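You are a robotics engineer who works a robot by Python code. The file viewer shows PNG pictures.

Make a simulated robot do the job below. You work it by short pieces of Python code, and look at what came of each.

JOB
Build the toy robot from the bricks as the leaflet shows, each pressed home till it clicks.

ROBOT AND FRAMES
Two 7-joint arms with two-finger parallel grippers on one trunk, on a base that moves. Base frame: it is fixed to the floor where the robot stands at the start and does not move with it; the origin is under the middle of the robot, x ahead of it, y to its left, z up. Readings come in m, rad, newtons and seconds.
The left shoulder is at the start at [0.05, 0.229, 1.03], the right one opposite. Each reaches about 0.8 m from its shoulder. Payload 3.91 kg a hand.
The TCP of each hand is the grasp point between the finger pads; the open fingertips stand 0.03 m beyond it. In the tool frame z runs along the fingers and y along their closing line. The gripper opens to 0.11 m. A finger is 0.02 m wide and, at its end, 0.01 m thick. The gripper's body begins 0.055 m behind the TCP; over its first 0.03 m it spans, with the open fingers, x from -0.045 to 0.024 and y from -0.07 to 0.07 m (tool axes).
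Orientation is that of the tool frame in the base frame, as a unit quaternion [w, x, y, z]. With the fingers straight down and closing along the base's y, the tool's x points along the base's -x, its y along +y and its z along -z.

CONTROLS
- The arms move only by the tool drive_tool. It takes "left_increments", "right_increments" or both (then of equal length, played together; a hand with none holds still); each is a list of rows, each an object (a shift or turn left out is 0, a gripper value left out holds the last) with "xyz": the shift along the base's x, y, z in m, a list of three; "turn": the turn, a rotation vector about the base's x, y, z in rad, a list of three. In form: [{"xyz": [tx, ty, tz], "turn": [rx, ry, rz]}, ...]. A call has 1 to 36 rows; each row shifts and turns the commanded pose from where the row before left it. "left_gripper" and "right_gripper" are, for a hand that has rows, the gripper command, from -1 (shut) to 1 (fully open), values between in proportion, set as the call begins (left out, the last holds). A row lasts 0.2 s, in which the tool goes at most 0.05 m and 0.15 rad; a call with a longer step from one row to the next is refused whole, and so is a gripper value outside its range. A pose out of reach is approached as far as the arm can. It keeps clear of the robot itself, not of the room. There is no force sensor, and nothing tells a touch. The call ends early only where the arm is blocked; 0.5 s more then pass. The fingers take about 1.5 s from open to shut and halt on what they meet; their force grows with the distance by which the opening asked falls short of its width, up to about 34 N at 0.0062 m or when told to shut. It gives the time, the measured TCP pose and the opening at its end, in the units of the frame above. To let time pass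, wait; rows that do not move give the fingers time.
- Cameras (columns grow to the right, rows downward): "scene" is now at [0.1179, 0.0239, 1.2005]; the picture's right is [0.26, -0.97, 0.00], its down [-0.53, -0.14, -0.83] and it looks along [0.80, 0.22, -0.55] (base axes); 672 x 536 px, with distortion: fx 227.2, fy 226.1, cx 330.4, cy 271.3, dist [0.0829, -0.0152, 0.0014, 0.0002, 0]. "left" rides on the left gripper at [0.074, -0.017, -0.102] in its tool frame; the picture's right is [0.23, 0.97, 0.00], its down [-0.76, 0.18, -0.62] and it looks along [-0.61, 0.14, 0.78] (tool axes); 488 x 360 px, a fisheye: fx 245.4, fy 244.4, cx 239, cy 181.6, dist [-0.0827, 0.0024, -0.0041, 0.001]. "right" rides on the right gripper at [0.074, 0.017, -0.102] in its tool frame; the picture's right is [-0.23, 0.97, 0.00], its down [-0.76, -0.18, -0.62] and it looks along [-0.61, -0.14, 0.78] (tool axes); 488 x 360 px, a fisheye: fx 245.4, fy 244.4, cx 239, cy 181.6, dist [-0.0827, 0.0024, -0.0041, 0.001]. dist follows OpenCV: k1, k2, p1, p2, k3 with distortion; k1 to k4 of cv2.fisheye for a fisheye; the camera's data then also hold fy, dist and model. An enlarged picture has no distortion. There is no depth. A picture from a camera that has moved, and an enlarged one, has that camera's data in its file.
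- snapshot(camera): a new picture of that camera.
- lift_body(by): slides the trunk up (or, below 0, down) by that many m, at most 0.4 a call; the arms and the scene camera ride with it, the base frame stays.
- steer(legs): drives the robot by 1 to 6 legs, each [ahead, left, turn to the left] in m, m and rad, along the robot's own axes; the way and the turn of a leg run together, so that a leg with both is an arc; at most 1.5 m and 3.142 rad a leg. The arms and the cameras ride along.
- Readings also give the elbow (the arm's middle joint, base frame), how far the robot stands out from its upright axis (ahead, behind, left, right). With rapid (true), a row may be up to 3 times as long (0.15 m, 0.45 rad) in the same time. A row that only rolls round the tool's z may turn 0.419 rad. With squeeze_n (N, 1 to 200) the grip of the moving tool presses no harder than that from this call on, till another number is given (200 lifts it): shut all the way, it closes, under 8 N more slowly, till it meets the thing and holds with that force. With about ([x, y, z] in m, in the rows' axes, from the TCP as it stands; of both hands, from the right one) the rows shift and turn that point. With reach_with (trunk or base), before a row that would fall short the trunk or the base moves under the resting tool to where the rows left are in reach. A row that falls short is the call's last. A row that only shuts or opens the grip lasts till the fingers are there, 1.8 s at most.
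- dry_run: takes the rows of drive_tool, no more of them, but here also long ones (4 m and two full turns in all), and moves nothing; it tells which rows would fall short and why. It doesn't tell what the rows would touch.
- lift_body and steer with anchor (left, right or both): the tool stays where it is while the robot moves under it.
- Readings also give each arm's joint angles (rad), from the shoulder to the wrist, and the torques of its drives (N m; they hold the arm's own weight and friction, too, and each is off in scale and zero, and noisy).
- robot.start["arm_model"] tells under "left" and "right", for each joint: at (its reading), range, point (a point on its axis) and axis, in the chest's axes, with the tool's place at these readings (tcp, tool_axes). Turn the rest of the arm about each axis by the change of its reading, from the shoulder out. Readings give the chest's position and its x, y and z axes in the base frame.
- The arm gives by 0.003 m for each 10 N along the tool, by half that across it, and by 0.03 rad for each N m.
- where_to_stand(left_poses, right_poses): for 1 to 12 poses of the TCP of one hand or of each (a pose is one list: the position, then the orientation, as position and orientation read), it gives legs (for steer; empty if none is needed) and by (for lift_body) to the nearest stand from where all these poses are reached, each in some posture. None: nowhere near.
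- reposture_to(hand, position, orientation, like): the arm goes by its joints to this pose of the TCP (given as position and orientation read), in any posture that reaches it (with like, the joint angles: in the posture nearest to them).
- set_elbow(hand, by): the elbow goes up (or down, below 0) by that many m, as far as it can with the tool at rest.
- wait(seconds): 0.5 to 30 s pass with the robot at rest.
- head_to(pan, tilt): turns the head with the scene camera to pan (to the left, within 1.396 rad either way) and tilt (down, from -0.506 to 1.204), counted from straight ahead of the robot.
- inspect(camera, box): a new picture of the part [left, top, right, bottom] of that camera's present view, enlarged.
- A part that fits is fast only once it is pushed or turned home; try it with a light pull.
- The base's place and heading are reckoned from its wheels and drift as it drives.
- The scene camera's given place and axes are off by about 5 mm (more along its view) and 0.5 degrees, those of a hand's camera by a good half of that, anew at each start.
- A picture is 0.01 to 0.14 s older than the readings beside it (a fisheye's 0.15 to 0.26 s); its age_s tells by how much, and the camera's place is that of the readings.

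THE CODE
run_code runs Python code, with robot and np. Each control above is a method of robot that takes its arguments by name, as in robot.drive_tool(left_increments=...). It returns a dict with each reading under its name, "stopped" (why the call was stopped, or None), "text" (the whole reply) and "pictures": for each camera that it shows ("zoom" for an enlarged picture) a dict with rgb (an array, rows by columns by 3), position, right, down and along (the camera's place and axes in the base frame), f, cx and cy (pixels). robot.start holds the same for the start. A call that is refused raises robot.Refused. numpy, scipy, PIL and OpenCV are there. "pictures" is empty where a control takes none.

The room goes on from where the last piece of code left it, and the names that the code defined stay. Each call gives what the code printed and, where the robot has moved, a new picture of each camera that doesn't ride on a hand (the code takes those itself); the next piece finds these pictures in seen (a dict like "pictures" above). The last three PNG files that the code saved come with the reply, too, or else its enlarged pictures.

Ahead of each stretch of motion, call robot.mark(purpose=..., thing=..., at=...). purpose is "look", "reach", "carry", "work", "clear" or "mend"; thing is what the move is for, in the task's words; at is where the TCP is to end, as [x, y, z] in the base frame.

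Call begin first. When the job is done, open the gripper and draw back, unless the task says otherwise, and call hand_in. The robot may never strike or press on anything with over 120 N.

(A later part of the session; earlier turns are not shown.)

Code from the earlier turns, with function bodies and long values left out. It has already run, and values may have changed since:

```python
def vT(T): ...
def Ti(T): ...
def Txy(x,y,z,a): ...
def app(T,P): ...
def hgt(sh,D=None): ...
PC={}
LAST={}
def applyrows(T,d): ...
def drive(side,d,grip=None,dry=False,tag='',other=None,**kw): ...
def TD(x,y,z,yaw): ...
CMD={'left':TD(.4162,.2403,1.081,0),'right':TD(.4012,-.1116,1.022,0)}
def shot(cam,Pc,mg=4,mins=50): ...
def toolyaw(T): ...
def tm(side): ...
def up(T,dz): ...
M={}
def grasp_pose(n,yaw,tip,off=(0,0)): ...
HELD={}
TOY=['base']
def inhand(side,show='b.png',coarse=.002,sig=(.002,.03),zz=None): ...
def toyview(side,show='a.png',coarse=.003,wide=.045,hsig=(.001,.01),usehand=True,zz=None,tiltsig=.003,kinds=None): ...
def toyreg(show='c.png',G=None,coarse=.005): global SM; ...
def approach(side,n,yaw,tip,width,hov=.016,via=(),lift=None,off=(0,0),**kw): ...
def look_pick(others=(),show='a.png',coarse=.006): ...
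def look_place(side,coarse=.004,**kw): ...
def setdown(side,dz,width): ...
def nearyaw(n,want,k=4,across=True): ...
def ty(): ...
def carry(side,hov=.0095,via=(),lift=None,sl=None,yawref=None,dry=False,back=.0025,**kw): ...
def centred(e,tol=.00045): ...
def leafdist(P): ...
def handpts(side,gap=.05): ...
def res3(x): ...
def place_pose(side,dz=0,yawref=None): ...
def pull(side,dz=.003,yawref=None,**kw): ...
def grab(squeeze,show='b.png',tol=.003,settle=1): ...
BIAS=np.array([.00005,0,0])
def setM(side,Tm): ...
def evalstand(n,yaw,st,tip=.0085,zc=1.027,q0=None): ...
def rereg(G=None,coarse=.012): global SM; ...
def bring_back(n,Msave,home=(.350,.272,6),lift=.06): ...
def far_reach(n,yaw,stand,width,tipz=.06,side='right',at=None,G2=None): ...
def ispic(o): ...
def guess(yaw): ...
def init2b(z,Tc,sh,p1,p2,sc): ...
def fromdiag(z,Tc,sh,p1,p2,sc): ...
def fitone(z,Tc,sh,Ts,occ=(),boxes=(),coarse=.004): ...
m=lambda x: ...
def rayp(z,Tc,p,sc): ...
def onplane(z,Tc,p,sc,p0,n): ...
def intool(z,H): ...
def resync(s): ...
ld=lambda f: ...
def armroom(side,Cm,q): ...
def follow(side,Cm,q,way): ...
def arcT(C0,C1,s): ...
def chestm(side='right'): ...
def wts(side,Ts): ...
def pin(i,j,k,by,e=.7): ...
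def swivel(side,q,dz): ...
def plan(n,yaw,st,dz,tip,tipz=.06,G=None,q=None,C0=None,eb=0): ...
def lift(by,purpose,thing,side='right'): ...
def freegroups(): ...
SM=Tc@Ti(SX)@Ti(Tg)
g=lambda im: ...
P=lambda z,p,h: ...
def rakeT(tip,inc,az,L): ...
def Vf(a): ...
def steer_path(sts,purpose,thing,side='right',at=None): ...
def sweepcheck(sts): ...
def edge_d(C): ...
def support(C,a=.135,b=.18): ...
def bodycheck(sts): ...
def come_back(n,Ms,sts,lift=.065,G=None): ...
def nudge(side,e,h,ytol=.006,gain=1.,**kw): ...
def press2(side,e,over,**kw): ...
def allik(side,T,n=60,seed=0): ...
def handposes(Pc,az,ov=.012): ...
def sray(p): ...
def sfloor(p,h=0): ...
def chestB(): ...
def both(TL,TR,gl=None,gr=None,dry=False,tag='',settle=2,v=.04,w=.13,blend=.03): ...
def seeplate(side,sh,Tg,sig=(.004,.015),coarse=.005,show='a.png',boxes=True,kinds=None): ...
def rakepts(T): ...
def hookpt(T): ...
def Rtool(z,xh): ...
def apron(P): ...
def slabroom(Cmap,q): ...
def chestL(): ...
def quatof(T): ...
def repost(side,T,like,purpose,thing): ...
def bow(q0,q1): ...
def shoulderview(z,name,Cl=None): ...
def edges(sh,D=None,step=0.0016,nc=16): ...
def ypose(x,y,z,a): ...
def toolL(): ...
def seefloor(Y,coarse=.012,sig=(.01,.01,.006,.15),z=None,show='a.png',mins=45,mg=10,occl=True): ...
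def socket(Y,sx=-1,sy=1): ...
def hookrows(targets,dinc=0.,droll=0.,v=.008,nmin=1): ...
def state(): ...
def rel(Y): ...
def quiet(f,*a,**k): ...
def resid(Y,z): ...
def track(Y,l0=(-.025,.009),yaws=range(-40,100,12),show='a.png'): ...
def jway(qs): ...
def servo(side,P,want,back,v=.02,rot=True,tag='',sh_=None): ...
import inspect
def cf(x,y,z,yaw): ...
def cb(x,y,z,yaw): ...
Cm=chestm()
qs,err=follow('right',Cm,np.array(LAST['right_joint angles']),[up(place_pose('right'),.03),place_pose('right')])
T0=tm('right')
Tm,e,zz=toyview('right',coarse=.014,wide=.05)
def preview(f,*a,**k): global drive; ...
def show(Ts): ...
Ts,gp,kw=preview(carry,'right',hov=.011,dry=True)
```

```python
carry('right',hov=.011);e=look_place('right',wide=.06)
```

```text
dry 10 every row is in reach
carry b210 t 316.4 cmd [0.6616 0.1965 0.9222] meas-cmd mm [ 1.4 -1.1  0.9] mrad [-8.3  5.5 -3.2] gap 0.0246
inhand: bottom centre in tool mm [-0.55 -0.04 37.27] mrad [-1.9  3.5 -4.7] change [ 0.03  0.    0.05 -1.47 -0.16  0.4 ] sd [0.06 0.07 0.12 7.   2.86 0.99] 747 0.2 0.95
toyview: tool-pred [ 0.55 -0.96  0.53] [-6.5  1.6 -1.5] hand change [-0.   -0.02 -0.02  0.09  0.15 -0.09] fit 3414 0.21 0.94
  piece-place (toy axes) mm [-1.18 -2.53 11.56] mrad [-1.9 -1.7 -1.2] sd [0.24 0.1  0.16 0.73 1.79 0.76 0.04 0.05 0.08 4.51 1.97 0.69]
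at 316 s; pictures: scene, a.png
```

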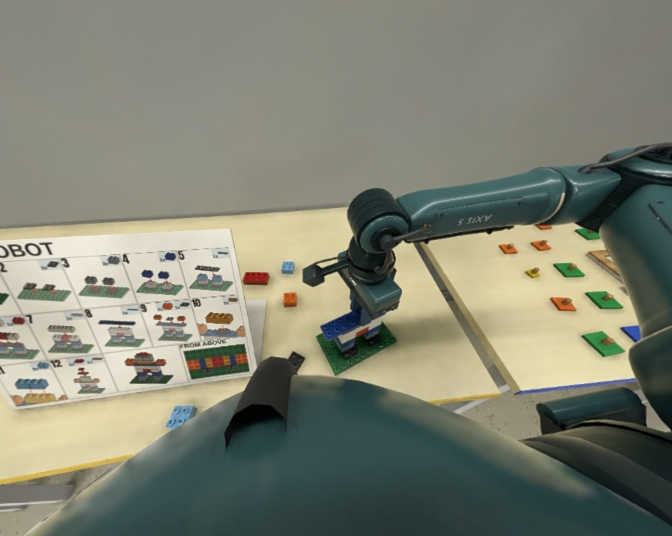

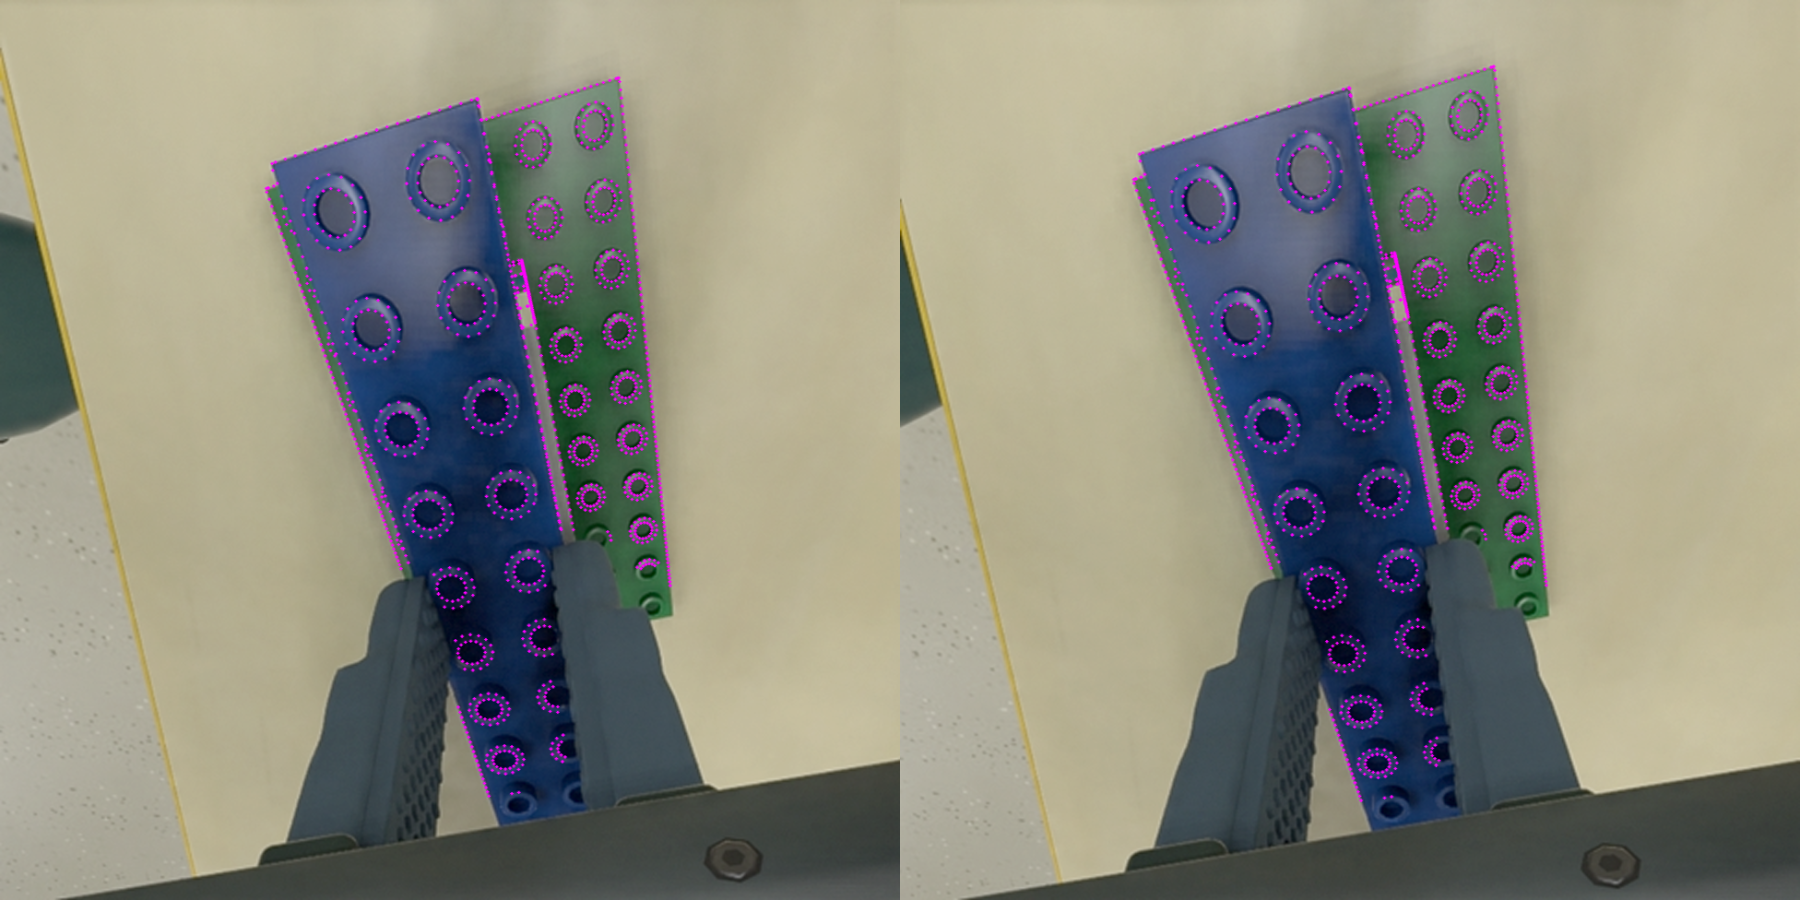

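```python
e=nudge('right',e,.0053,wide=.06);print(BIAS,centred(e,.0006))
```

```text
trim t 317.1 cmd [0.6644 0.1964 0.9159] meas-cmd mm [ 0.6 -1.8  1.2] mrad [-8.3  5.5 -1.7] gap 0.0246
toyview: tool-pred [-1.05 -0.17 -0.23] [-4.6 -0.3  0. ] hand change [-0.01  0.02  0.03  1.18 -0.06  0.  ] fit 4264 0.19 0.96
  piece-place (toy axes) mm [-0.24 -0.93  5.1 ] mrad [ 1.8 -0.7 -1.2] sd [0.25 0.07 0.14 0.58 1.92 0.62 0.04 0.05 0.09 4.53 1.98 0.69]
  NOT centred [-0.29 -0.93]
[0.0001 0.     0.    ] False
at 317 s; pictures: scene, a.png
```

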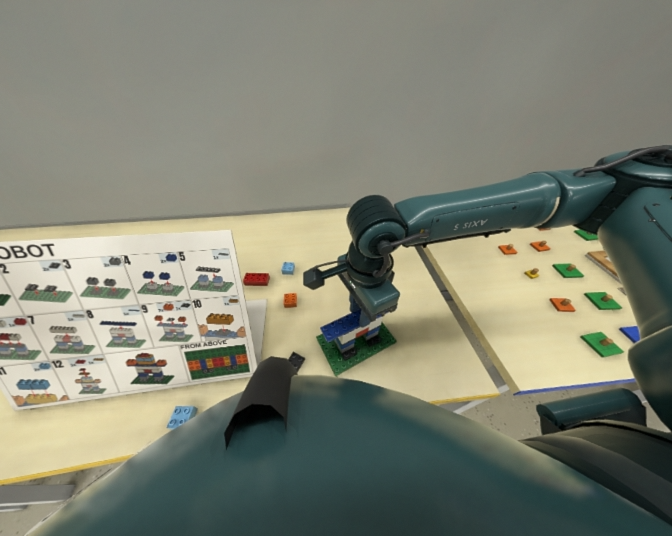

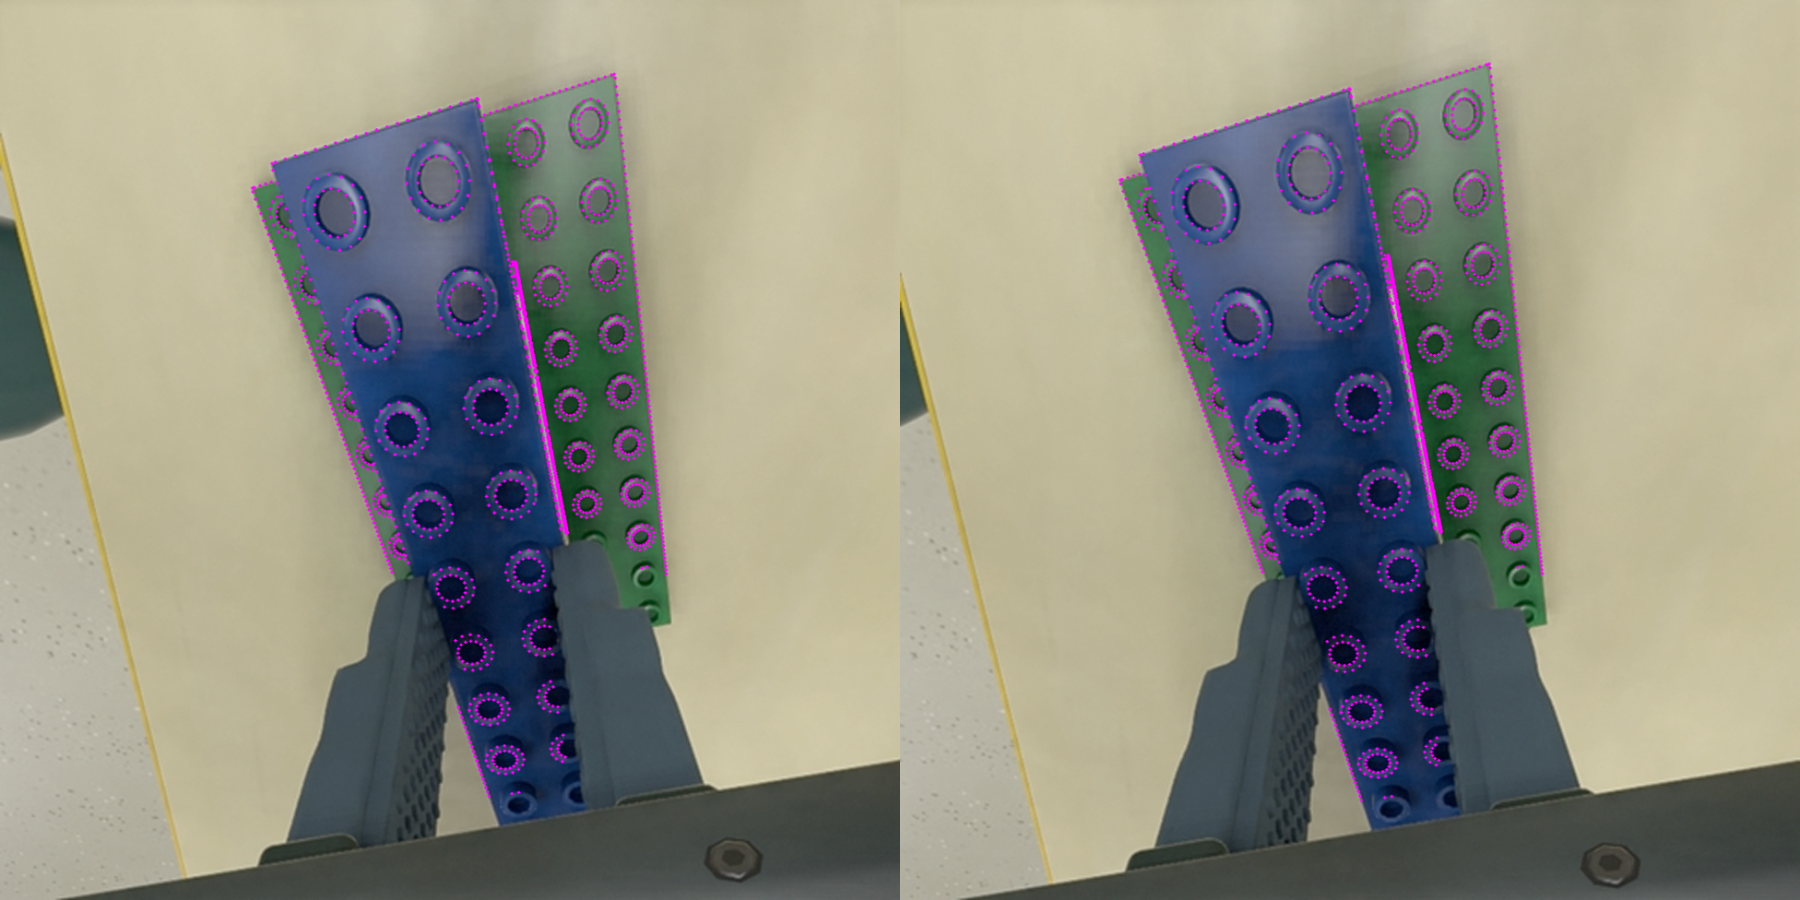

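```python
e=nudge('right',e,.0050,wide=.06)
if centred(e,.0006): e=press2('right',e,.014,wide=.06)
z=shot('scene',app(SM if False else np.eye(4),[[0,0,1]])) if False else None
```

```text
trim t 317.7 cmd [0.6653 0.1965 0.9158] meas-cmd mm [ 1.6 -1.3  0.3] mrad [-9.4  3.9 -1.7] gap 0.0246
toyview: tool-pred [-0.55 -0.53 -0.49] [-1.2 -5.   0.2] hand change [ 0.01 -0.   -0.01 -0.12 -0.47  0.22] fit 4312 0.24 0.95
  piece-place (toy axes) mm [ 0.29 -0.51  4.5 ] mrad [ 7.2  0.1 -0.7] sd [0.29 0.07 0.14 0.6  2.26 0.6  0.04 0.05 0.09 4.69 1.97 0.69]
  centred [ 0.24 -0.51]
press t 319.4 cmd [0.6656 0.1967 0.8973] meas-cmd mm [ 0.1 -1.  15.2] mrad [-6.6 -2.8  0.9] gap 0.0246
  force (32.1, array([-3.3, -5.3, 36. ]))
toyview: tool-pred [-0.4  -0.47 -1.55] [-1.9 -8.4  2.5] hand change [-0.03  0.02  0.28  1.41  3.64 -0.79] fit 3698 0.25 0.93
  piece-place (toy axes) mm [ 0.43 -0.27  0.23] mrad [11.5  1.8  1.8] sd [0.28 0.07 0.13 0.62 2.24 0.61 0.04 0.05 0.09 4.68 1.97 0.69]
at 319 s; pictures: scene, a.png
```

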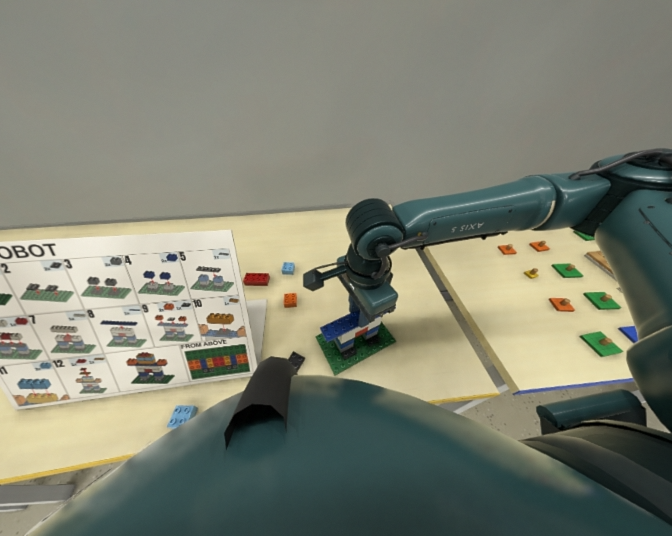

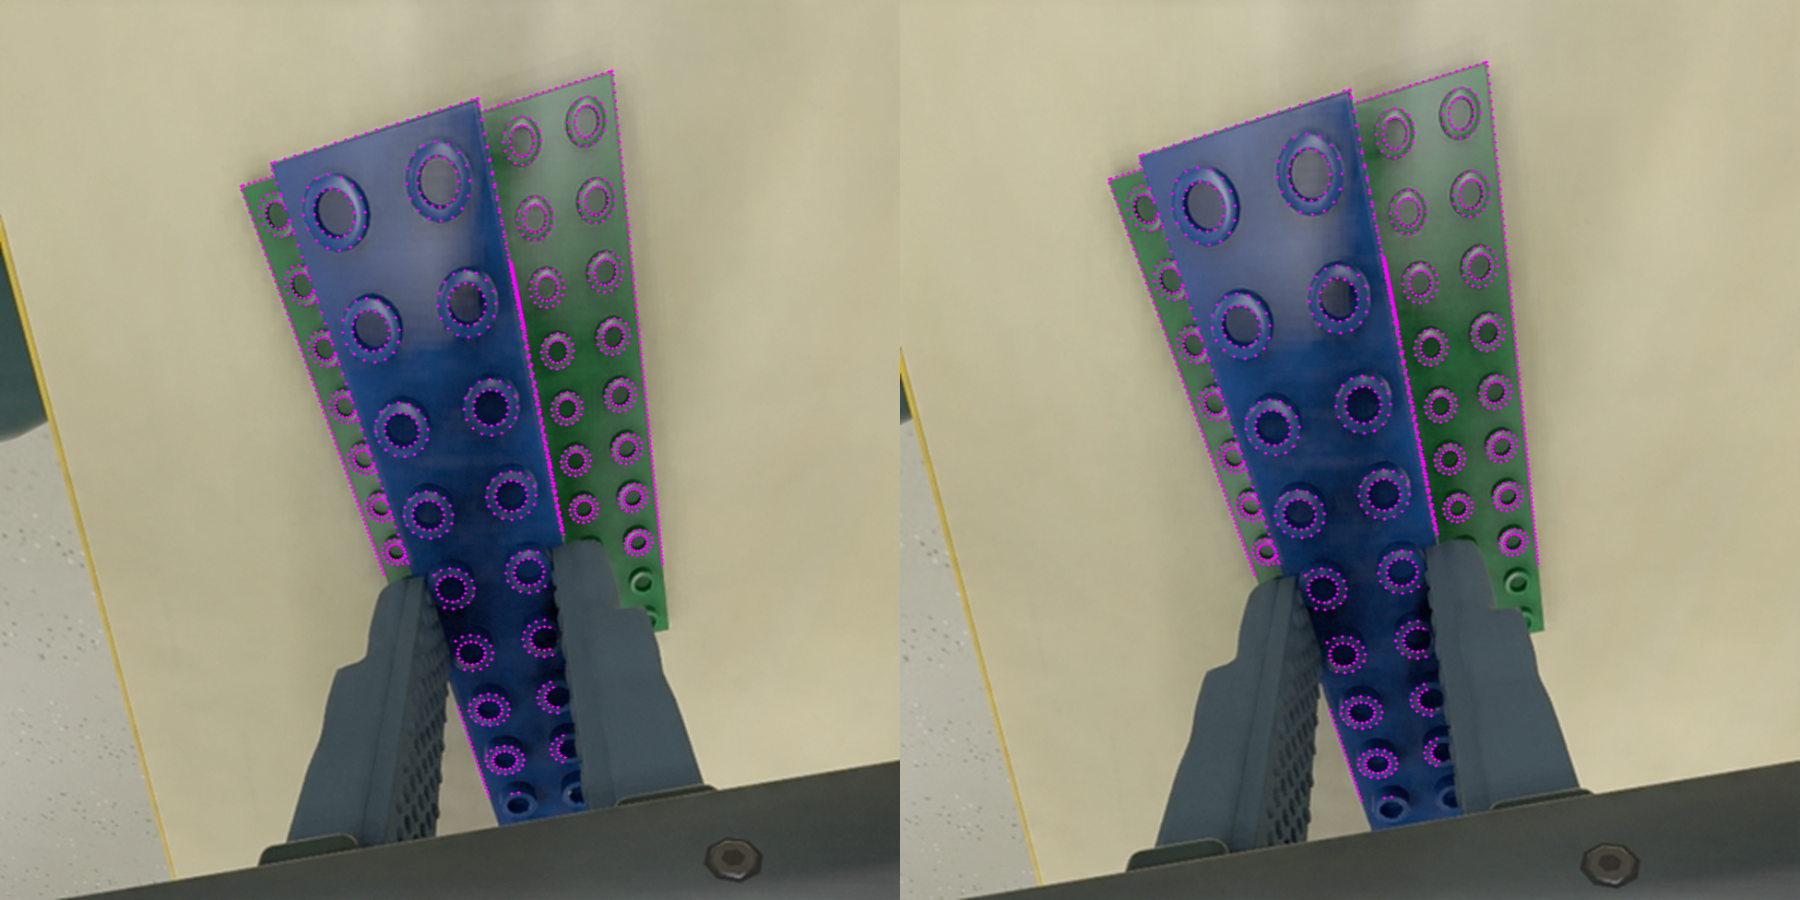

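```python
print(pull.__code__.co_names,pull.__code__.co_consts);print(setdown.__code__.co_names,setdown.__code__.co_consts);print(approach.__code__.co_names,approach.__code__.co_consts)
e=pull('right',dz=.003,wide=.06)
```

```text
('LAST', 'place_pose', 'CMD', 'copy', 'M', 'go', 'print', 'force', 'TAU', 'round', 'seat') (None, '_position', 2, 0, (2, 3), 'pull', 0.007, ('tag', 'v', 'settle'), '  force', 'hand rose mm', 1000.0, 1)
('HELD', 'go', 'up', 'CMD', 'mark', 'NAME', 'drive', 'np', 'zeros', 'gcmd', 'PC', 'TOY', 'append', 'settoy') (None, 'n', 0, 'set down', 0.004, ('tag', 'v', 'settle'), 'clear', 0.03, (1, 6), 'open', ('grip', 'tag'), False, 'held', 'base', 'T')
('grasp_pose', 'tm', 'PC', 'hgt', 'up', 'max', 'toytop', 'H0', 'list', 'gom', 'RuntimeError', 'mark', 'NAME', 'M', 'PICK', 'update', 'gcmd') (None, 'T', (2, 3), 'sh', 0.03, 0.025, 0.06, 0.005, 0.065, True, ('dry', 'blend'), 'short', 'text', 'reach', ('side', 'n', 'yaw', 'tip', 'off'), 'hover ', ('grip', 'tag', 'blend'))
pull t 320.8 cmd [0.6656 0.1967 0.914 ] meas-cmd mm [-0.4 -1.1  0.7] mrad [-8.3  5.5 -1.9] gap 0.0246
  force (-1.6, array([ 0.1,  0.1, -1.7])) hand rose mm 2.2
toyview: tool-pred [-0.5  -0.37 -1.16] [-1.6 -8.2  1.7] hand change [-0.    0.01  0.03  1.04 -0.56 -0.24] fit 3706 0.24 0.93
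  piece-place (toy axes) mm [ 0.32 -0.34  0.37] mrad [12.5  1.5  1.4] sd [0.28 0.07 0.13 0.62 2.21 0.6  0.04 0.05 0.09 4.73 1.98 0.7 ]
at 321 s; pictures: scene, a.png
```

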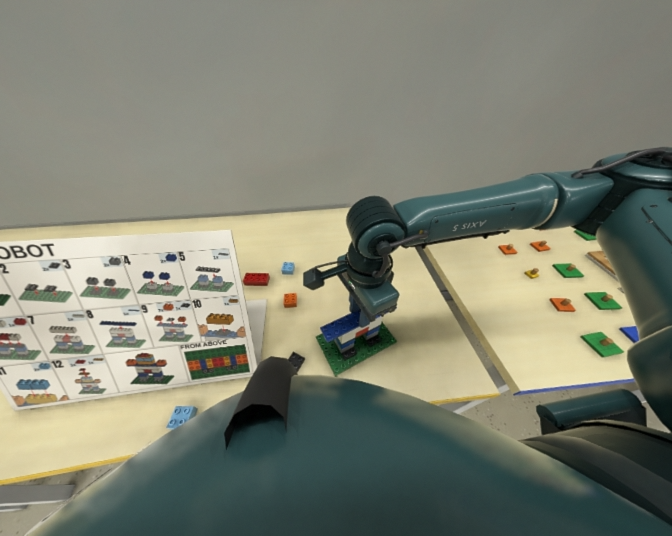

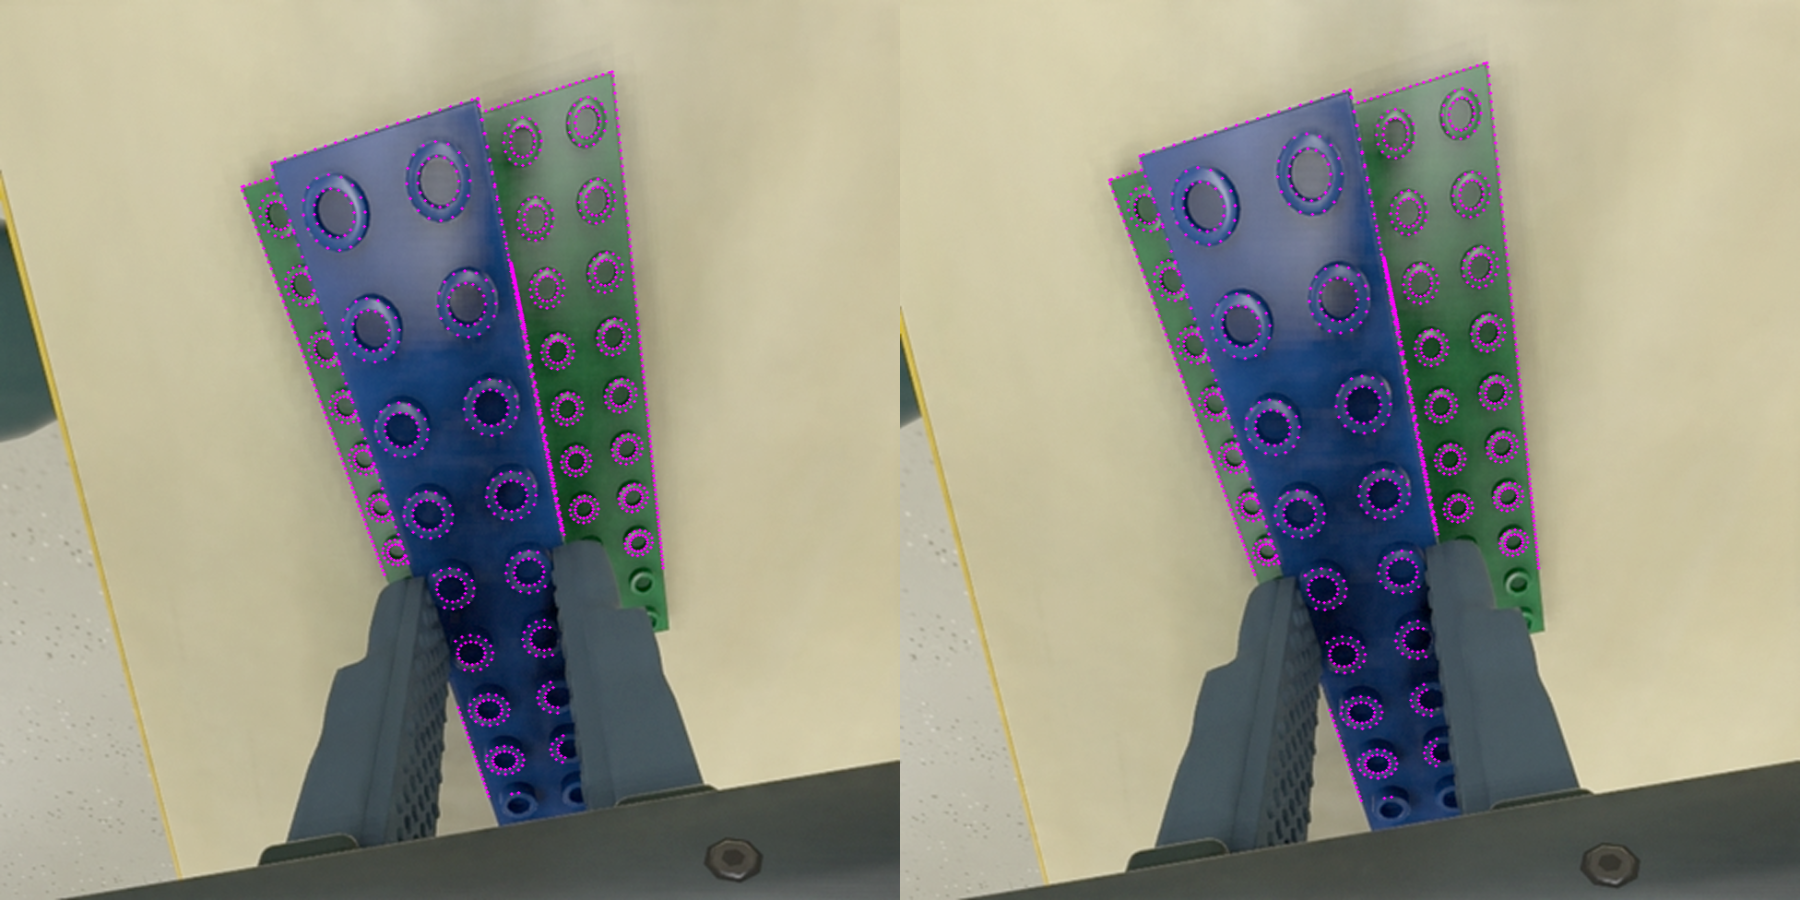

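```python
setdown('right',.0022,.043)
Cm=chestm();q=np.array(LAST['right_joint angles'])
for yaw in (0,-90,90):
    G=grasp_pose('or2',nearyaw('or2',np.radians(yaw)),.0085)
    way=[up(tm('right'),.04),up(G,.13),G]
    qs,err=follow('right',Cm,q,way);rs=[armroom('right',Cm,q_)[0] for q_ in qs]
    print(yaw,round(np.degrees(toolyaw(G))),err,{k:round(float(min(r[k] for r in rs)),3) for k in rs[0]},np.round(qs[-1],2))
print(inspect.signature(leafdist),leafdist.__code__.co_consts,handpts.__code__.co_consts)
```

```text
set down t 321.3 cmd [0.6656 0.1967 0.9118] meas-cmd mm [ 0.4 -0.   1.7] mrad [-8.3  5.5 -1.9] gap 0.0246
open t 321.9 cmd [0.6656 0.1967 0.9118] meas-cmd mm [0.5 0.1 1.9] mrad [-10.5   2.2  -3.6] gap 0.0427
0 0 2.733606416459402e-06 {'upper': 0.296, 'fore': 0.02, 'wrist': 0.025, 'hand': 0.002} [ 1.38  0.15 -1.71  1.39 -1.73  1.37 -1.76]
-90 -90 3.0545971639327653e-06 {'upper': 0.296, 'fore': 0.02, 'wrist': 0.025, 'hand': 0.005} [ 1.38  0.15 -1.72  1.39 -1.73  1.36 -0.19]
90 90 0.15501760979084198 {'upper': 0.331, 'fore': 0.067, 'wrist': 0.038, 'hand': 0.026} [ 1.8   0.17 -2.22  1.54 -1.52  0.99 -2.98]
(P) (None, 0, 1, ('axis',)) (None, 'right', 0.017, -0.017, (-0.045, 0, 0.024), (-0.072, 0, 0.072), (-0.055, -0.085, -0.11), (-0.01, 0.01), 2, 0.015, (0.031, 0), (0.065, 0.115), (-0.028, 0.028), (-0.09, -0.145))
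at 322 s; pictures: scene
```

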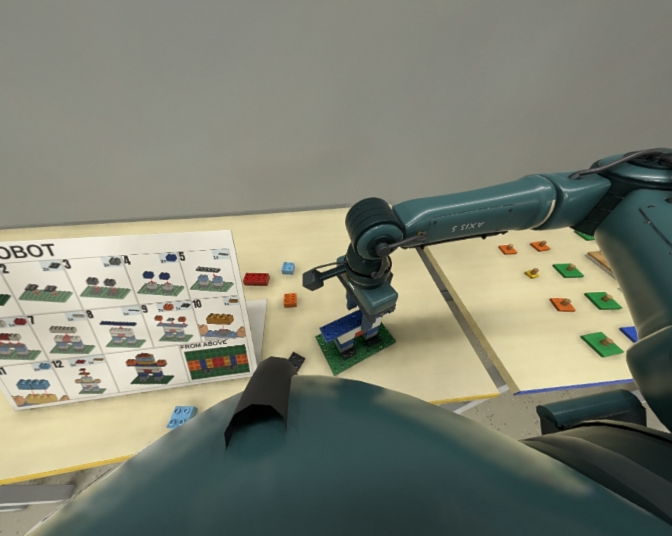

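```python
toyreg();print(robot.start['arm_model']['right'][6] if isinstance(robot.start['arm_model']['right'],list) else robot.start['arm_model']['right'].keys())
for yaw in (0,-90):
    G=grasp_pose('or2',nearyaw('or2',np.radians(yaw)),.0085)
    for dz in (0,.015,.03,.05,.08):
        for dy in (0,-.02,-.04):
            T=Txy(0,dy,dz,0)@G;qs,err=follow('right',Cm,q,[up(tm('right'),.04),T]);print(yaw,dz,dy,{k:round(float(v_),3) for k,v_ in armroom('right',Cm,qs[-1])[0].items()})
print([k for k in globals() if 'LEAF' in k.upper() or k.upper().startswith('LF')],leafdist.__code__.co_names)
```

```text
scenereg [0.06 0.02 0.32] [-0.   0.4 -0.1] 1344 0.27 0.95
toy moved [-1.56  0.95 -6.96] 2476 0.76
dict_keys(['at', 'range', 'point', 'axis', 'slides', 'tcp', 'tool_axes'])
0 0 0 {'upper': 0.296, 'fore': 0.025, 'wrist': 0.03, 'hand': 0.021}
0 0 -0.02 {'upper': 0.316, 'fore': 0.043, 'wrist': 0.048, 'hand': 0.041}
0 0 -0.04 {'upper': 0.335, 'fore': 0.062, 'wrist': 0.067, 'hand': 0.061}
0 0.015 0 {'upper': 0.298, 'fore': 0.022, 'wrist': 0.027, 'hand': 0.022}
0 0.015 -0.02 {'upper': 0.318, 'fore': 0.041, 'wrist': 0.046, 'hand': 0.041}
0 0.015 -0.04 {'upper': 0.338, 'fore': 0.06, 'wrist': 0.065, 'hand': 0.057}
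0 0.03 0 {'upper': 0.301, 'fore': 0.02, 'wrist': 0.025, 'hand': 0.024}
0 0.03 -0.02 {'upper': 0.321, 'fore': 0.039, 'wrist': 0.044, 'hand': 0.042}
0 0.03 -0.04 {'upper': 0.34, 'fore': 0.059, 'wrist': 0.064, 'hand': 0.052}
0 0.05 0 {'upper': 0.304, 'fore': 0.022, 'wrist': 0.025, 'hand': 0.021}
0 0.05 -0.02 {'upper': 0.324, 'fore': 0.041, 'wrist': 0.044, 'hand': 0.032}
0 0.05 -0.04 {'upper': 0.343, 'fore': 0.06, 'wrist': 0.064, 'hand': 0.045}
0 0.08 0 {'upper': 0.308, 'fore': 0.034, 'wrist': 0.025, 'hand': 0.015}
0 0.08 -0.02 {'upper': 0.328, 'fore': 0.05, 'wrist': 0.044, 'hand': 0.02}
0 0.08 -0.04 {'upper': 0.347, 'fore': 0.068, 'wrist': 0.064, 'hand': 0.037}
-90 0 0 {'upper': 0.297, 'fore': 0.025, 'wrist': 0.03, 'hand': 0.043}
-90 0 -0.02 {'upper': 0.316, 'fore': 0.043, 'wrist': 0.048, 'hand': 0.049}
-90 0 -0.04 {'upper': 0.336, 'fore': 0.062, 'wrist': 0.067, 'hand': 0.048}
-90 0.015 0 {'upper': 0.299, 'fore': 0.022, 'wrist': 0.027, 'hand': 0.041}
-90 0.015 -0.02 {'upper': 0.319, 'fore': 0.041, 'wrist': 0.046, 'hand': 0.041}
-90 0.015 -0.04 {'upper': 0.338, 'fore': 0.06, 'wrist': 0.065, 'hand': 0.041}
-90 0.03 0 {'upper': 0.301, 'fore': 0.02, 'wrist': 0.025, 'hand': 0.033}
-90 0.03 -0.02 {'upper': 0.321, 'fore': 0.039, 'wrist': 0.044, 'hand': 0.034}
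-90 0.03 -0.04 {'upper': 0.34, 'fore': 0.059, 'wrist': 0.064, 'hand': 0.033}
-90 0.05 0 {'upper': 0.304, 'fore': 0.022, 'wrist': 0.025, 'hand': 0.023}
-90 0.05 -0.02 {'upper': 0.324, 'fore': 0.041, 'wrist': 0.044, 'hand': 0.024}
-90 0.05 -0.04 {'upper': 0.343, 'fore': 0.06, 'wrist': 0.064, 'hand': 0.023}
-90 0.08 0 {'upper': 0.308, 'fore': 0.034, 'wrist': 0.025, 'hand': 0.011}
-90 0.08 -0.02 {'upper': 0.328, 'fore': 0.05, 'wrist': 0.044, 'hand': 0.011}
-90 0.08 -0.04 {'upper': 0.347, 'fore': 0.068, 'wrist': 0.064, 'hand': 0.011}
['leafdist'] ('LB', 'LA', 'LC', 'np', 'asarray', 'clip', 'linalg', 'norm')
at 322 s; pictures: c.png
```

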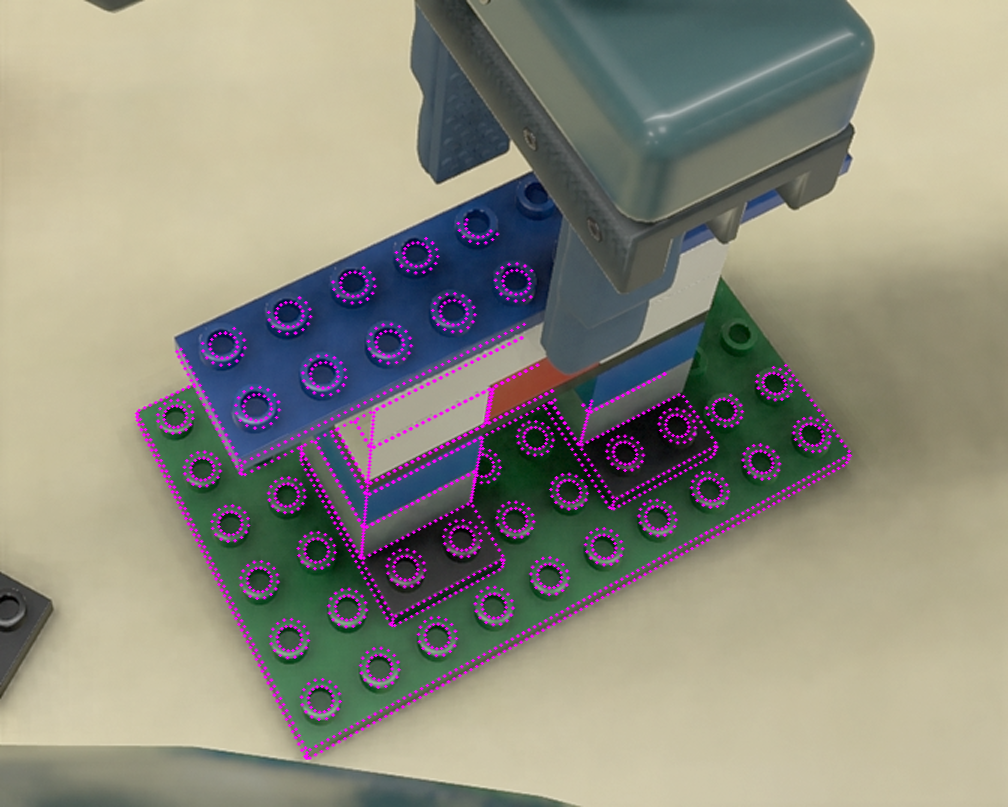

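```python
yaw=nearyaw('or2',0.);G=grasp_pose('or2',yaw,.0085)
via=[TD(.775,.255,.915,np.radians(-25)),TD(.7916,.315,G[2,3]+.05,yaw)]
def wayroom(side,Ts):
    Cm=chestm(side);q=np.array(LAST[side+'_joint angles']);qs,err=follow(side,Cm,q,Ts);rs=[armroom(side,Cm,q_)[0] for q_ in qs]
    print('  ik err',round(float(err),4),{k:round(float(min(r[k] for r in rs)),3) for k in rs[0]},'end q',np.round(qs[-1],2),'toy room',round(float(min(toyroom(side,T) for T in Ts[2:-1] or Ts)),3))
def toyroom(side,T,gap=.043):
    P=app(T,handpts(side,gap));d=9
    for n in TOY:
        sh=PC[n]['sh'];L=app(Ti(PC[n]['T']),P);h=np.array([sh[0]*.008,sh[1]*.008]);top=hgt(sh)+.0042
        d=min(d,np.sqrt((np.maximum(abs(L[:,:2])-h,0)**2).sum(1)+np.maximum(np.maximum(L[:,2]-top,-L[:,2]),0)**2).min())
    return d
Ts,gp,kw=preview(approach,'right','or2',yaw,.0085,.043,via=via,lift=.028);show(Ts);wayroom('right',Ts)
print([round(float(toyroom('right',T)),3) for T in Ts])
```

```text
[0.6822 0.1992 0.9093] -64.1
[0.6987 0.2091 0.9103] -57.2
[0.7151 0.219  0.9113] -50.3
[0.7315 0.2289 0.9123] -43.3
[0.7479 0.2387 0.9133] -36.4
[0.7635 0.2491 0.9132] -29.5
[0.7748 0.2618 0.9078] -22.6
[0.7812 0.2773 0.896 ] -15.6
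[0.7857 0.2938 0.882 ] -8.7
[0.7903 0.3142 0.8688] -1.8
[0.7916 0.3464 0.8592] 0.2
[0.7916 0.3467 0.8406] 0.2
[0.7916 0.3467 0.8406] 0.2
[0.7916 0.3467 0.8406] 0.2
  ik err 0.0 {'upper': 0.3, 'fore': 0.02, 'wrist': 0.025, 'hand': 0.023} end q [ 1.43  0.16 -1.7   1.42 -1.69  1.4  -1.75] toy room 0.0
[0.012, 0.0, 0.0, 0.012, 0.032, 0.051, 0.069, 0.083, 0.086, 0.085, 0.092, 0.079, 0.079, 0.079]
at 322 s; pictures: none, as the robot has not moved
```

```python
via=[up(tm('right'),.034),TD(.772,.252,.925,np.radians(-28)),TD(.7916,.312,G[2,3]+.052,yaw)]
Ts,gp,kw=preview(approach,'right','or2',yaw,.0085,.043,via=via,lift=.028);show(Ts);wayroom('right',Ts)
print([round(float(toyroom('right',T)),3) for T in Ts],gp)
```

```text
[0.6742 0.1944 0.9285] -67.5
[0.6913 0.2045 0.9394] -60.6
[0.7094 0.2152 0.9364] -53.3
[0.7276 0.2258 0.9331] -46.0
[0.7457 0.2365 0.9298] -38.6
[0.7624 0.2478 0.9251] -31.3
[0.7738 0.261  0.9157] -24.0
[0.7799 0.2762 0.9012] -16.6
[0.785  0.2918 0.8859] -9.3
[0.7901 0.3114 0.8711] -2.0
[0.7916 0.3461 0.8603] 0.2
[0.7916 0.3467 0.8406] 0.2
[0.7916 0.3467 0.8406] 0.2
[0.7916 0.3467 0.8406] 0.2
  ik err 0.0 {'upper': 0.3, 'fore': 0.02, 'wrist': 0.025, 'hand': 0.023} end q [ 1.42  0.16 -1.69  1.42 -1.7   1.41 -1.75] toy room 0.022
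[0.025, 0.027, 0.024, 0.022, 0.033, 0.051, 0.067, 0.081, 0.088, 0.086, 0.092, 0.079, 0.079, 0.079] None
at 322 s; pictures: none, as the robot has not moved
```

```python
approach('right','or2',yaw,.0085,.043,via=via);look_pick();print(LAST['right_elbow'],LAST['right_joint angles'])
```

```text
dry 15 every row is in reach
hover or2 t 325.0 cmd [0.7817 0.3503 0.8437] meas-cmd mm [-0.1 -0.7  1.6] mrad [-7.9 -8.1  2.3] gap 0.0427
locate: map-pred mm [0.01 0.98 2.25] mrad [-0.3 -3.2  3. ] sd [0.14 0.11 0.19 2.25 2.24 1.82] 294 0.36 0.85 tips above table 37.4
[0.7179, 0.0607, 1.0835] [1.415, 0.157, -1.679, 1.424, -1.716, 1.424, -1.744]
at 325 s; pictures: scene, a.png
```

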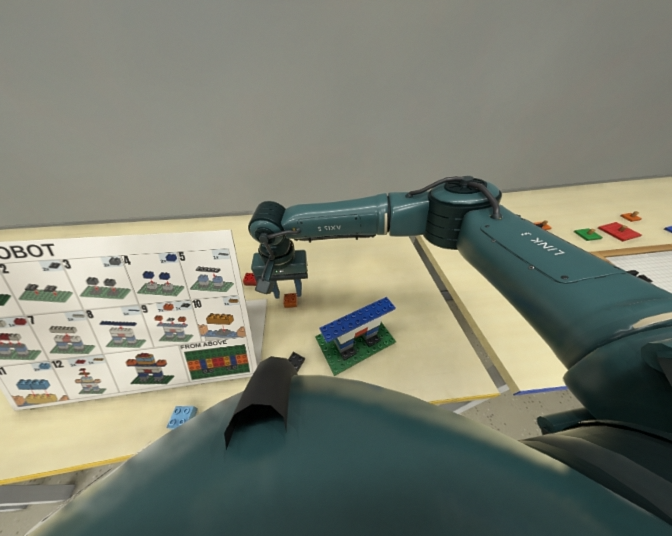

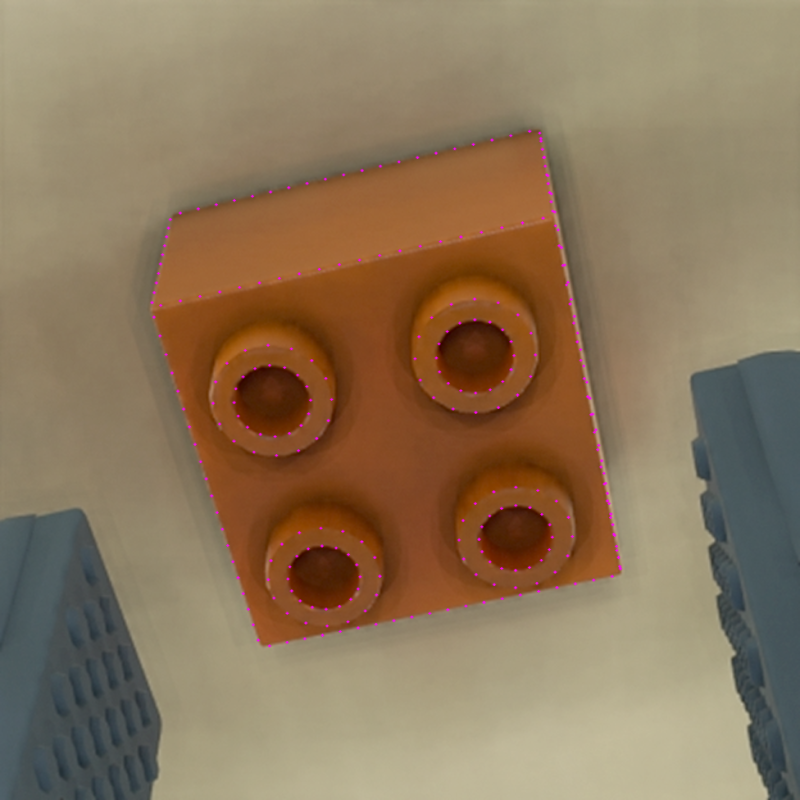

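```python
grab(30)
T=tm('right');P_=place_pose('right',yawref=ty());print(P_[:3,3],np.degrees(toolyaw(P_)))
via=[up(T,.03),TD(.790,.305,.875,np.radians(-5)),TD(.765,.215,.945,np.radians(-38))]
Ts,gp,kw=preview(carry,'right',via=via,yawref=ty(),dry=True);show(Ts);wayroom('right',Ts)
def pieceroom(side,T):
    sh=PC[HELD[side]['n']]['sh'];a,b=sh[0]*.008,sh[1]*.008
    L0=np.array([[x,y,z] for x in np.linspace(-a,a,5) for y in np.linspace(-b,b,3) for z in (0,hgt(sh))]);P=app(T@HELD[side]['T'],L0);d=9
    for n in TOY:
        s2=PC[n]['sh'];L=app(Ti(PC[n]['T']),P);h=np.array([s2[0]*.008,s2[1]*.008]);top=hgt(s2)+.0042
        d=min(d,np.sqrt((np.maximum(abs(L[:,:2])-h,0)**2).sum(1)+np.maximum(np.maximum(L[:,2]-top,-L[:,2]),0)**2).min())
    return d
print([round(float(pieceroom('right',T)),3) for T in Ts])
```

```text
down t 326.3 cmd [0.7817 0.3493 0.8148] meas-cmd mm [-0.5  1.1  1.1] mrad [-7.9 -8.1  2.2] gap 0.0427
locate: map-pred mm [ 0.83  0.56 -1.09] mrad [ 0.2 -2.9  3.3] sd [0.09 0.05 0.14 2.07 2.08 1.75] 286 0.34 0.88 tips above table 7.4
  off in tool axes [-0.8  0.6  1.1]
close t 327.3 cmd [0.7817 0.3493 0.8148] meas-cmd mm [-0.5  1.2  1. ] mrad [-7.9 -8.1 -9.1] gap 0.0304
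inhand: bottom centre in tool mm [ 1.16  0.1  36.42] mrad [-8.3  9.1 -1. ] change [ 0.32 -0.65  0.99 -8.33 -9.11  4.28] sd [0.13 0.09 0.17 3.81 2.85 2.68] 233 0.34 0.81
[0.6994 0.1354 0.9137] -67.74544417182828
[0.7925 0.3473 0.8293] 0.4
[0.7923 0.3448 0.8475] 0.1
[0.7906 0.3162 0.8662] -3.6
[0.7862 0.2914 0.8856] -10.0
[0.7809 0.2723 0.9005] -17.0
[0.7756 0.2532 0.9153] -24.0
[0.7703 0.2342 0.9301] -31.0
[0.7624 0.2155 0.942 ] -37.9
[0.7462 0.1979 0.9448] -44.9
[0.7273 0.1807 0.9446] -51.9
[0.7084 0.1635 0.9445] -58.9
[0.69   0.1462 0.9432] -65.9
[0.6896 0.1395 0.9322] -67.7
[0.6932 0.138  0.9273] -67.7
[0.6952 0.1372 0.9246] -67.7
[0.6961 0.1368 0.9232] -67.7
[0.6961 0.1368 0.9232] -67.7
[0.6961 0.1368 0.9232] -67.7
  ik err 0.0 {'upper': 0.297, 'fore': 0.022, 'wrist': 0.027, 'hand': 0.02} end q [ 1.53  0.93 -1.59  2.27 -1.62  1.55 -0.5 ] toy room 0.021
[0.097, 0.099, 0.093, 0.093, 0.088, 0.076, 0.065, 0.056, 0.04, 0.028, 0.026, 0.025, 0.014, 0.009, 0.007, 0.005, 0.005, 0.005]
at 327 s; pictures: scene, b.png
```

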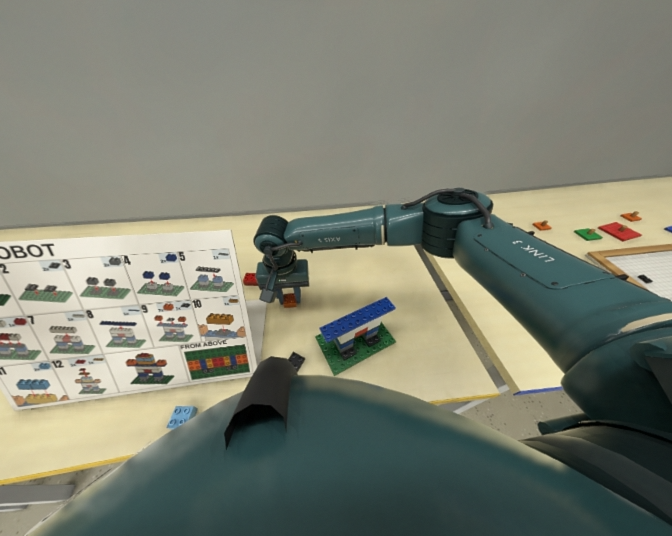

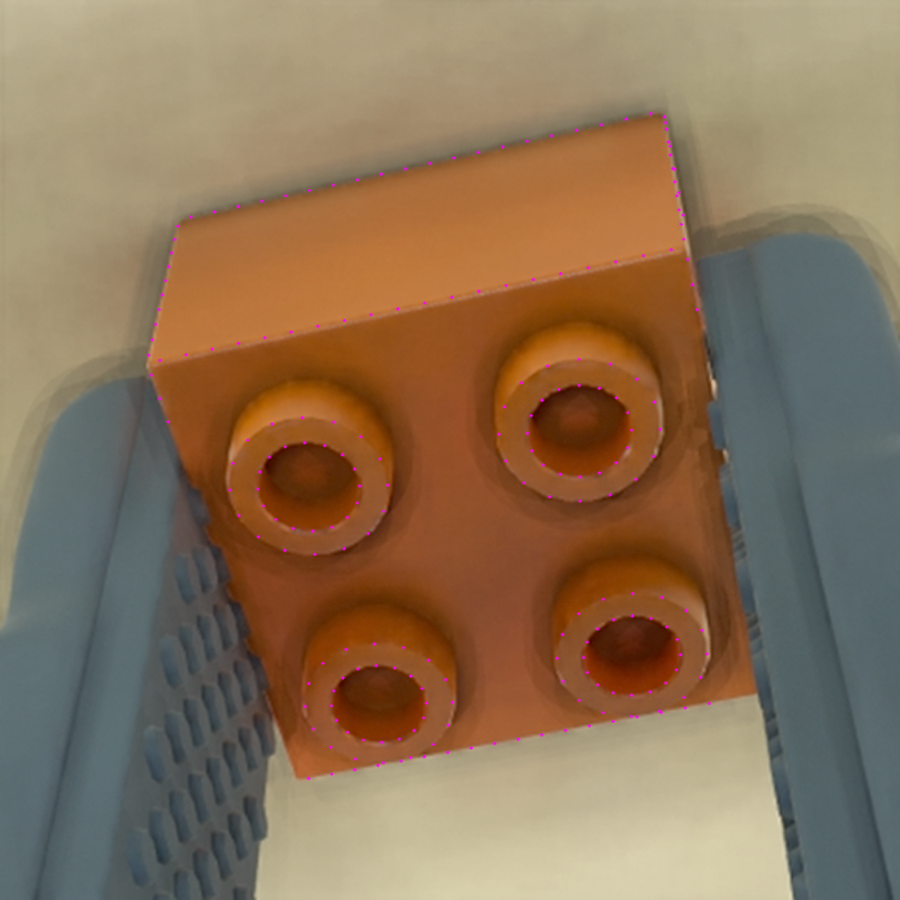

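```python
carry('right',via=via,yawref=ty());e=look_place('right')
e=nudge('right',e,.0052);print(centred(e,.0006))
```

```text
dry 18 every row is in reach
carry or2 t 331.0 cmd [0.6874 0.1379 0.9261] meas-cmd mm [1.3 0.  0.9] mrad [-10.5   2.2  -6.8] gap 0.0304
inhand: bottom centre in tool mm [ 1.07  0.16 36.53] mrad [-13.    5.6  -2.4] change [-0.09 -0.06 -0.12 -4.66  3.48  1.45] sd [0.1  0.09 0.15 3.66 2.32 2.47] 238 0.3 0.87
toyview: tool-pred [-0.33  0.71 -0.87] [-12.1   0.5  -6.6] hand change [ 0.05 -0.    0.06 -0.35  0.3  -0.73] fit 1815 0.33 0.89
  piece-place (toy axes) mm [-2.84 -2.64  8.56] mrad [ 8.3 -5.8 -5.9] sd [0.05 0.04 0.11 0.34 0.36 0.55 0.1  0.07 0.14 3.15 2.22 2.2 ]
trim t 331.7 cmd [0.691  0.1362 0.9227] meas-cmd mm [ 0.2 -0.3 -1. ] mrad [-10.5   2.2  -0.2] gap 0.0304
toyview: tool-pred [0.32 0.09 0.15] [-11.5   2.9   1.1] hand change [-0.05  0.1  -0.07  3.7   0.31 -1.01] fit 2102 0.36 0.86
  piece-place (toy axes) mm [0.08 0.16 5.28] mrad [ 2.7 -4.6 -5.9] sd [0.05 0.04 0.11 0.33 0.38 0.55 0.1  0.08 0.14 3.29 2.18 2.25]
  centred [0.03 0.16]
True
at 332 s; pictures: scene, a.png
```

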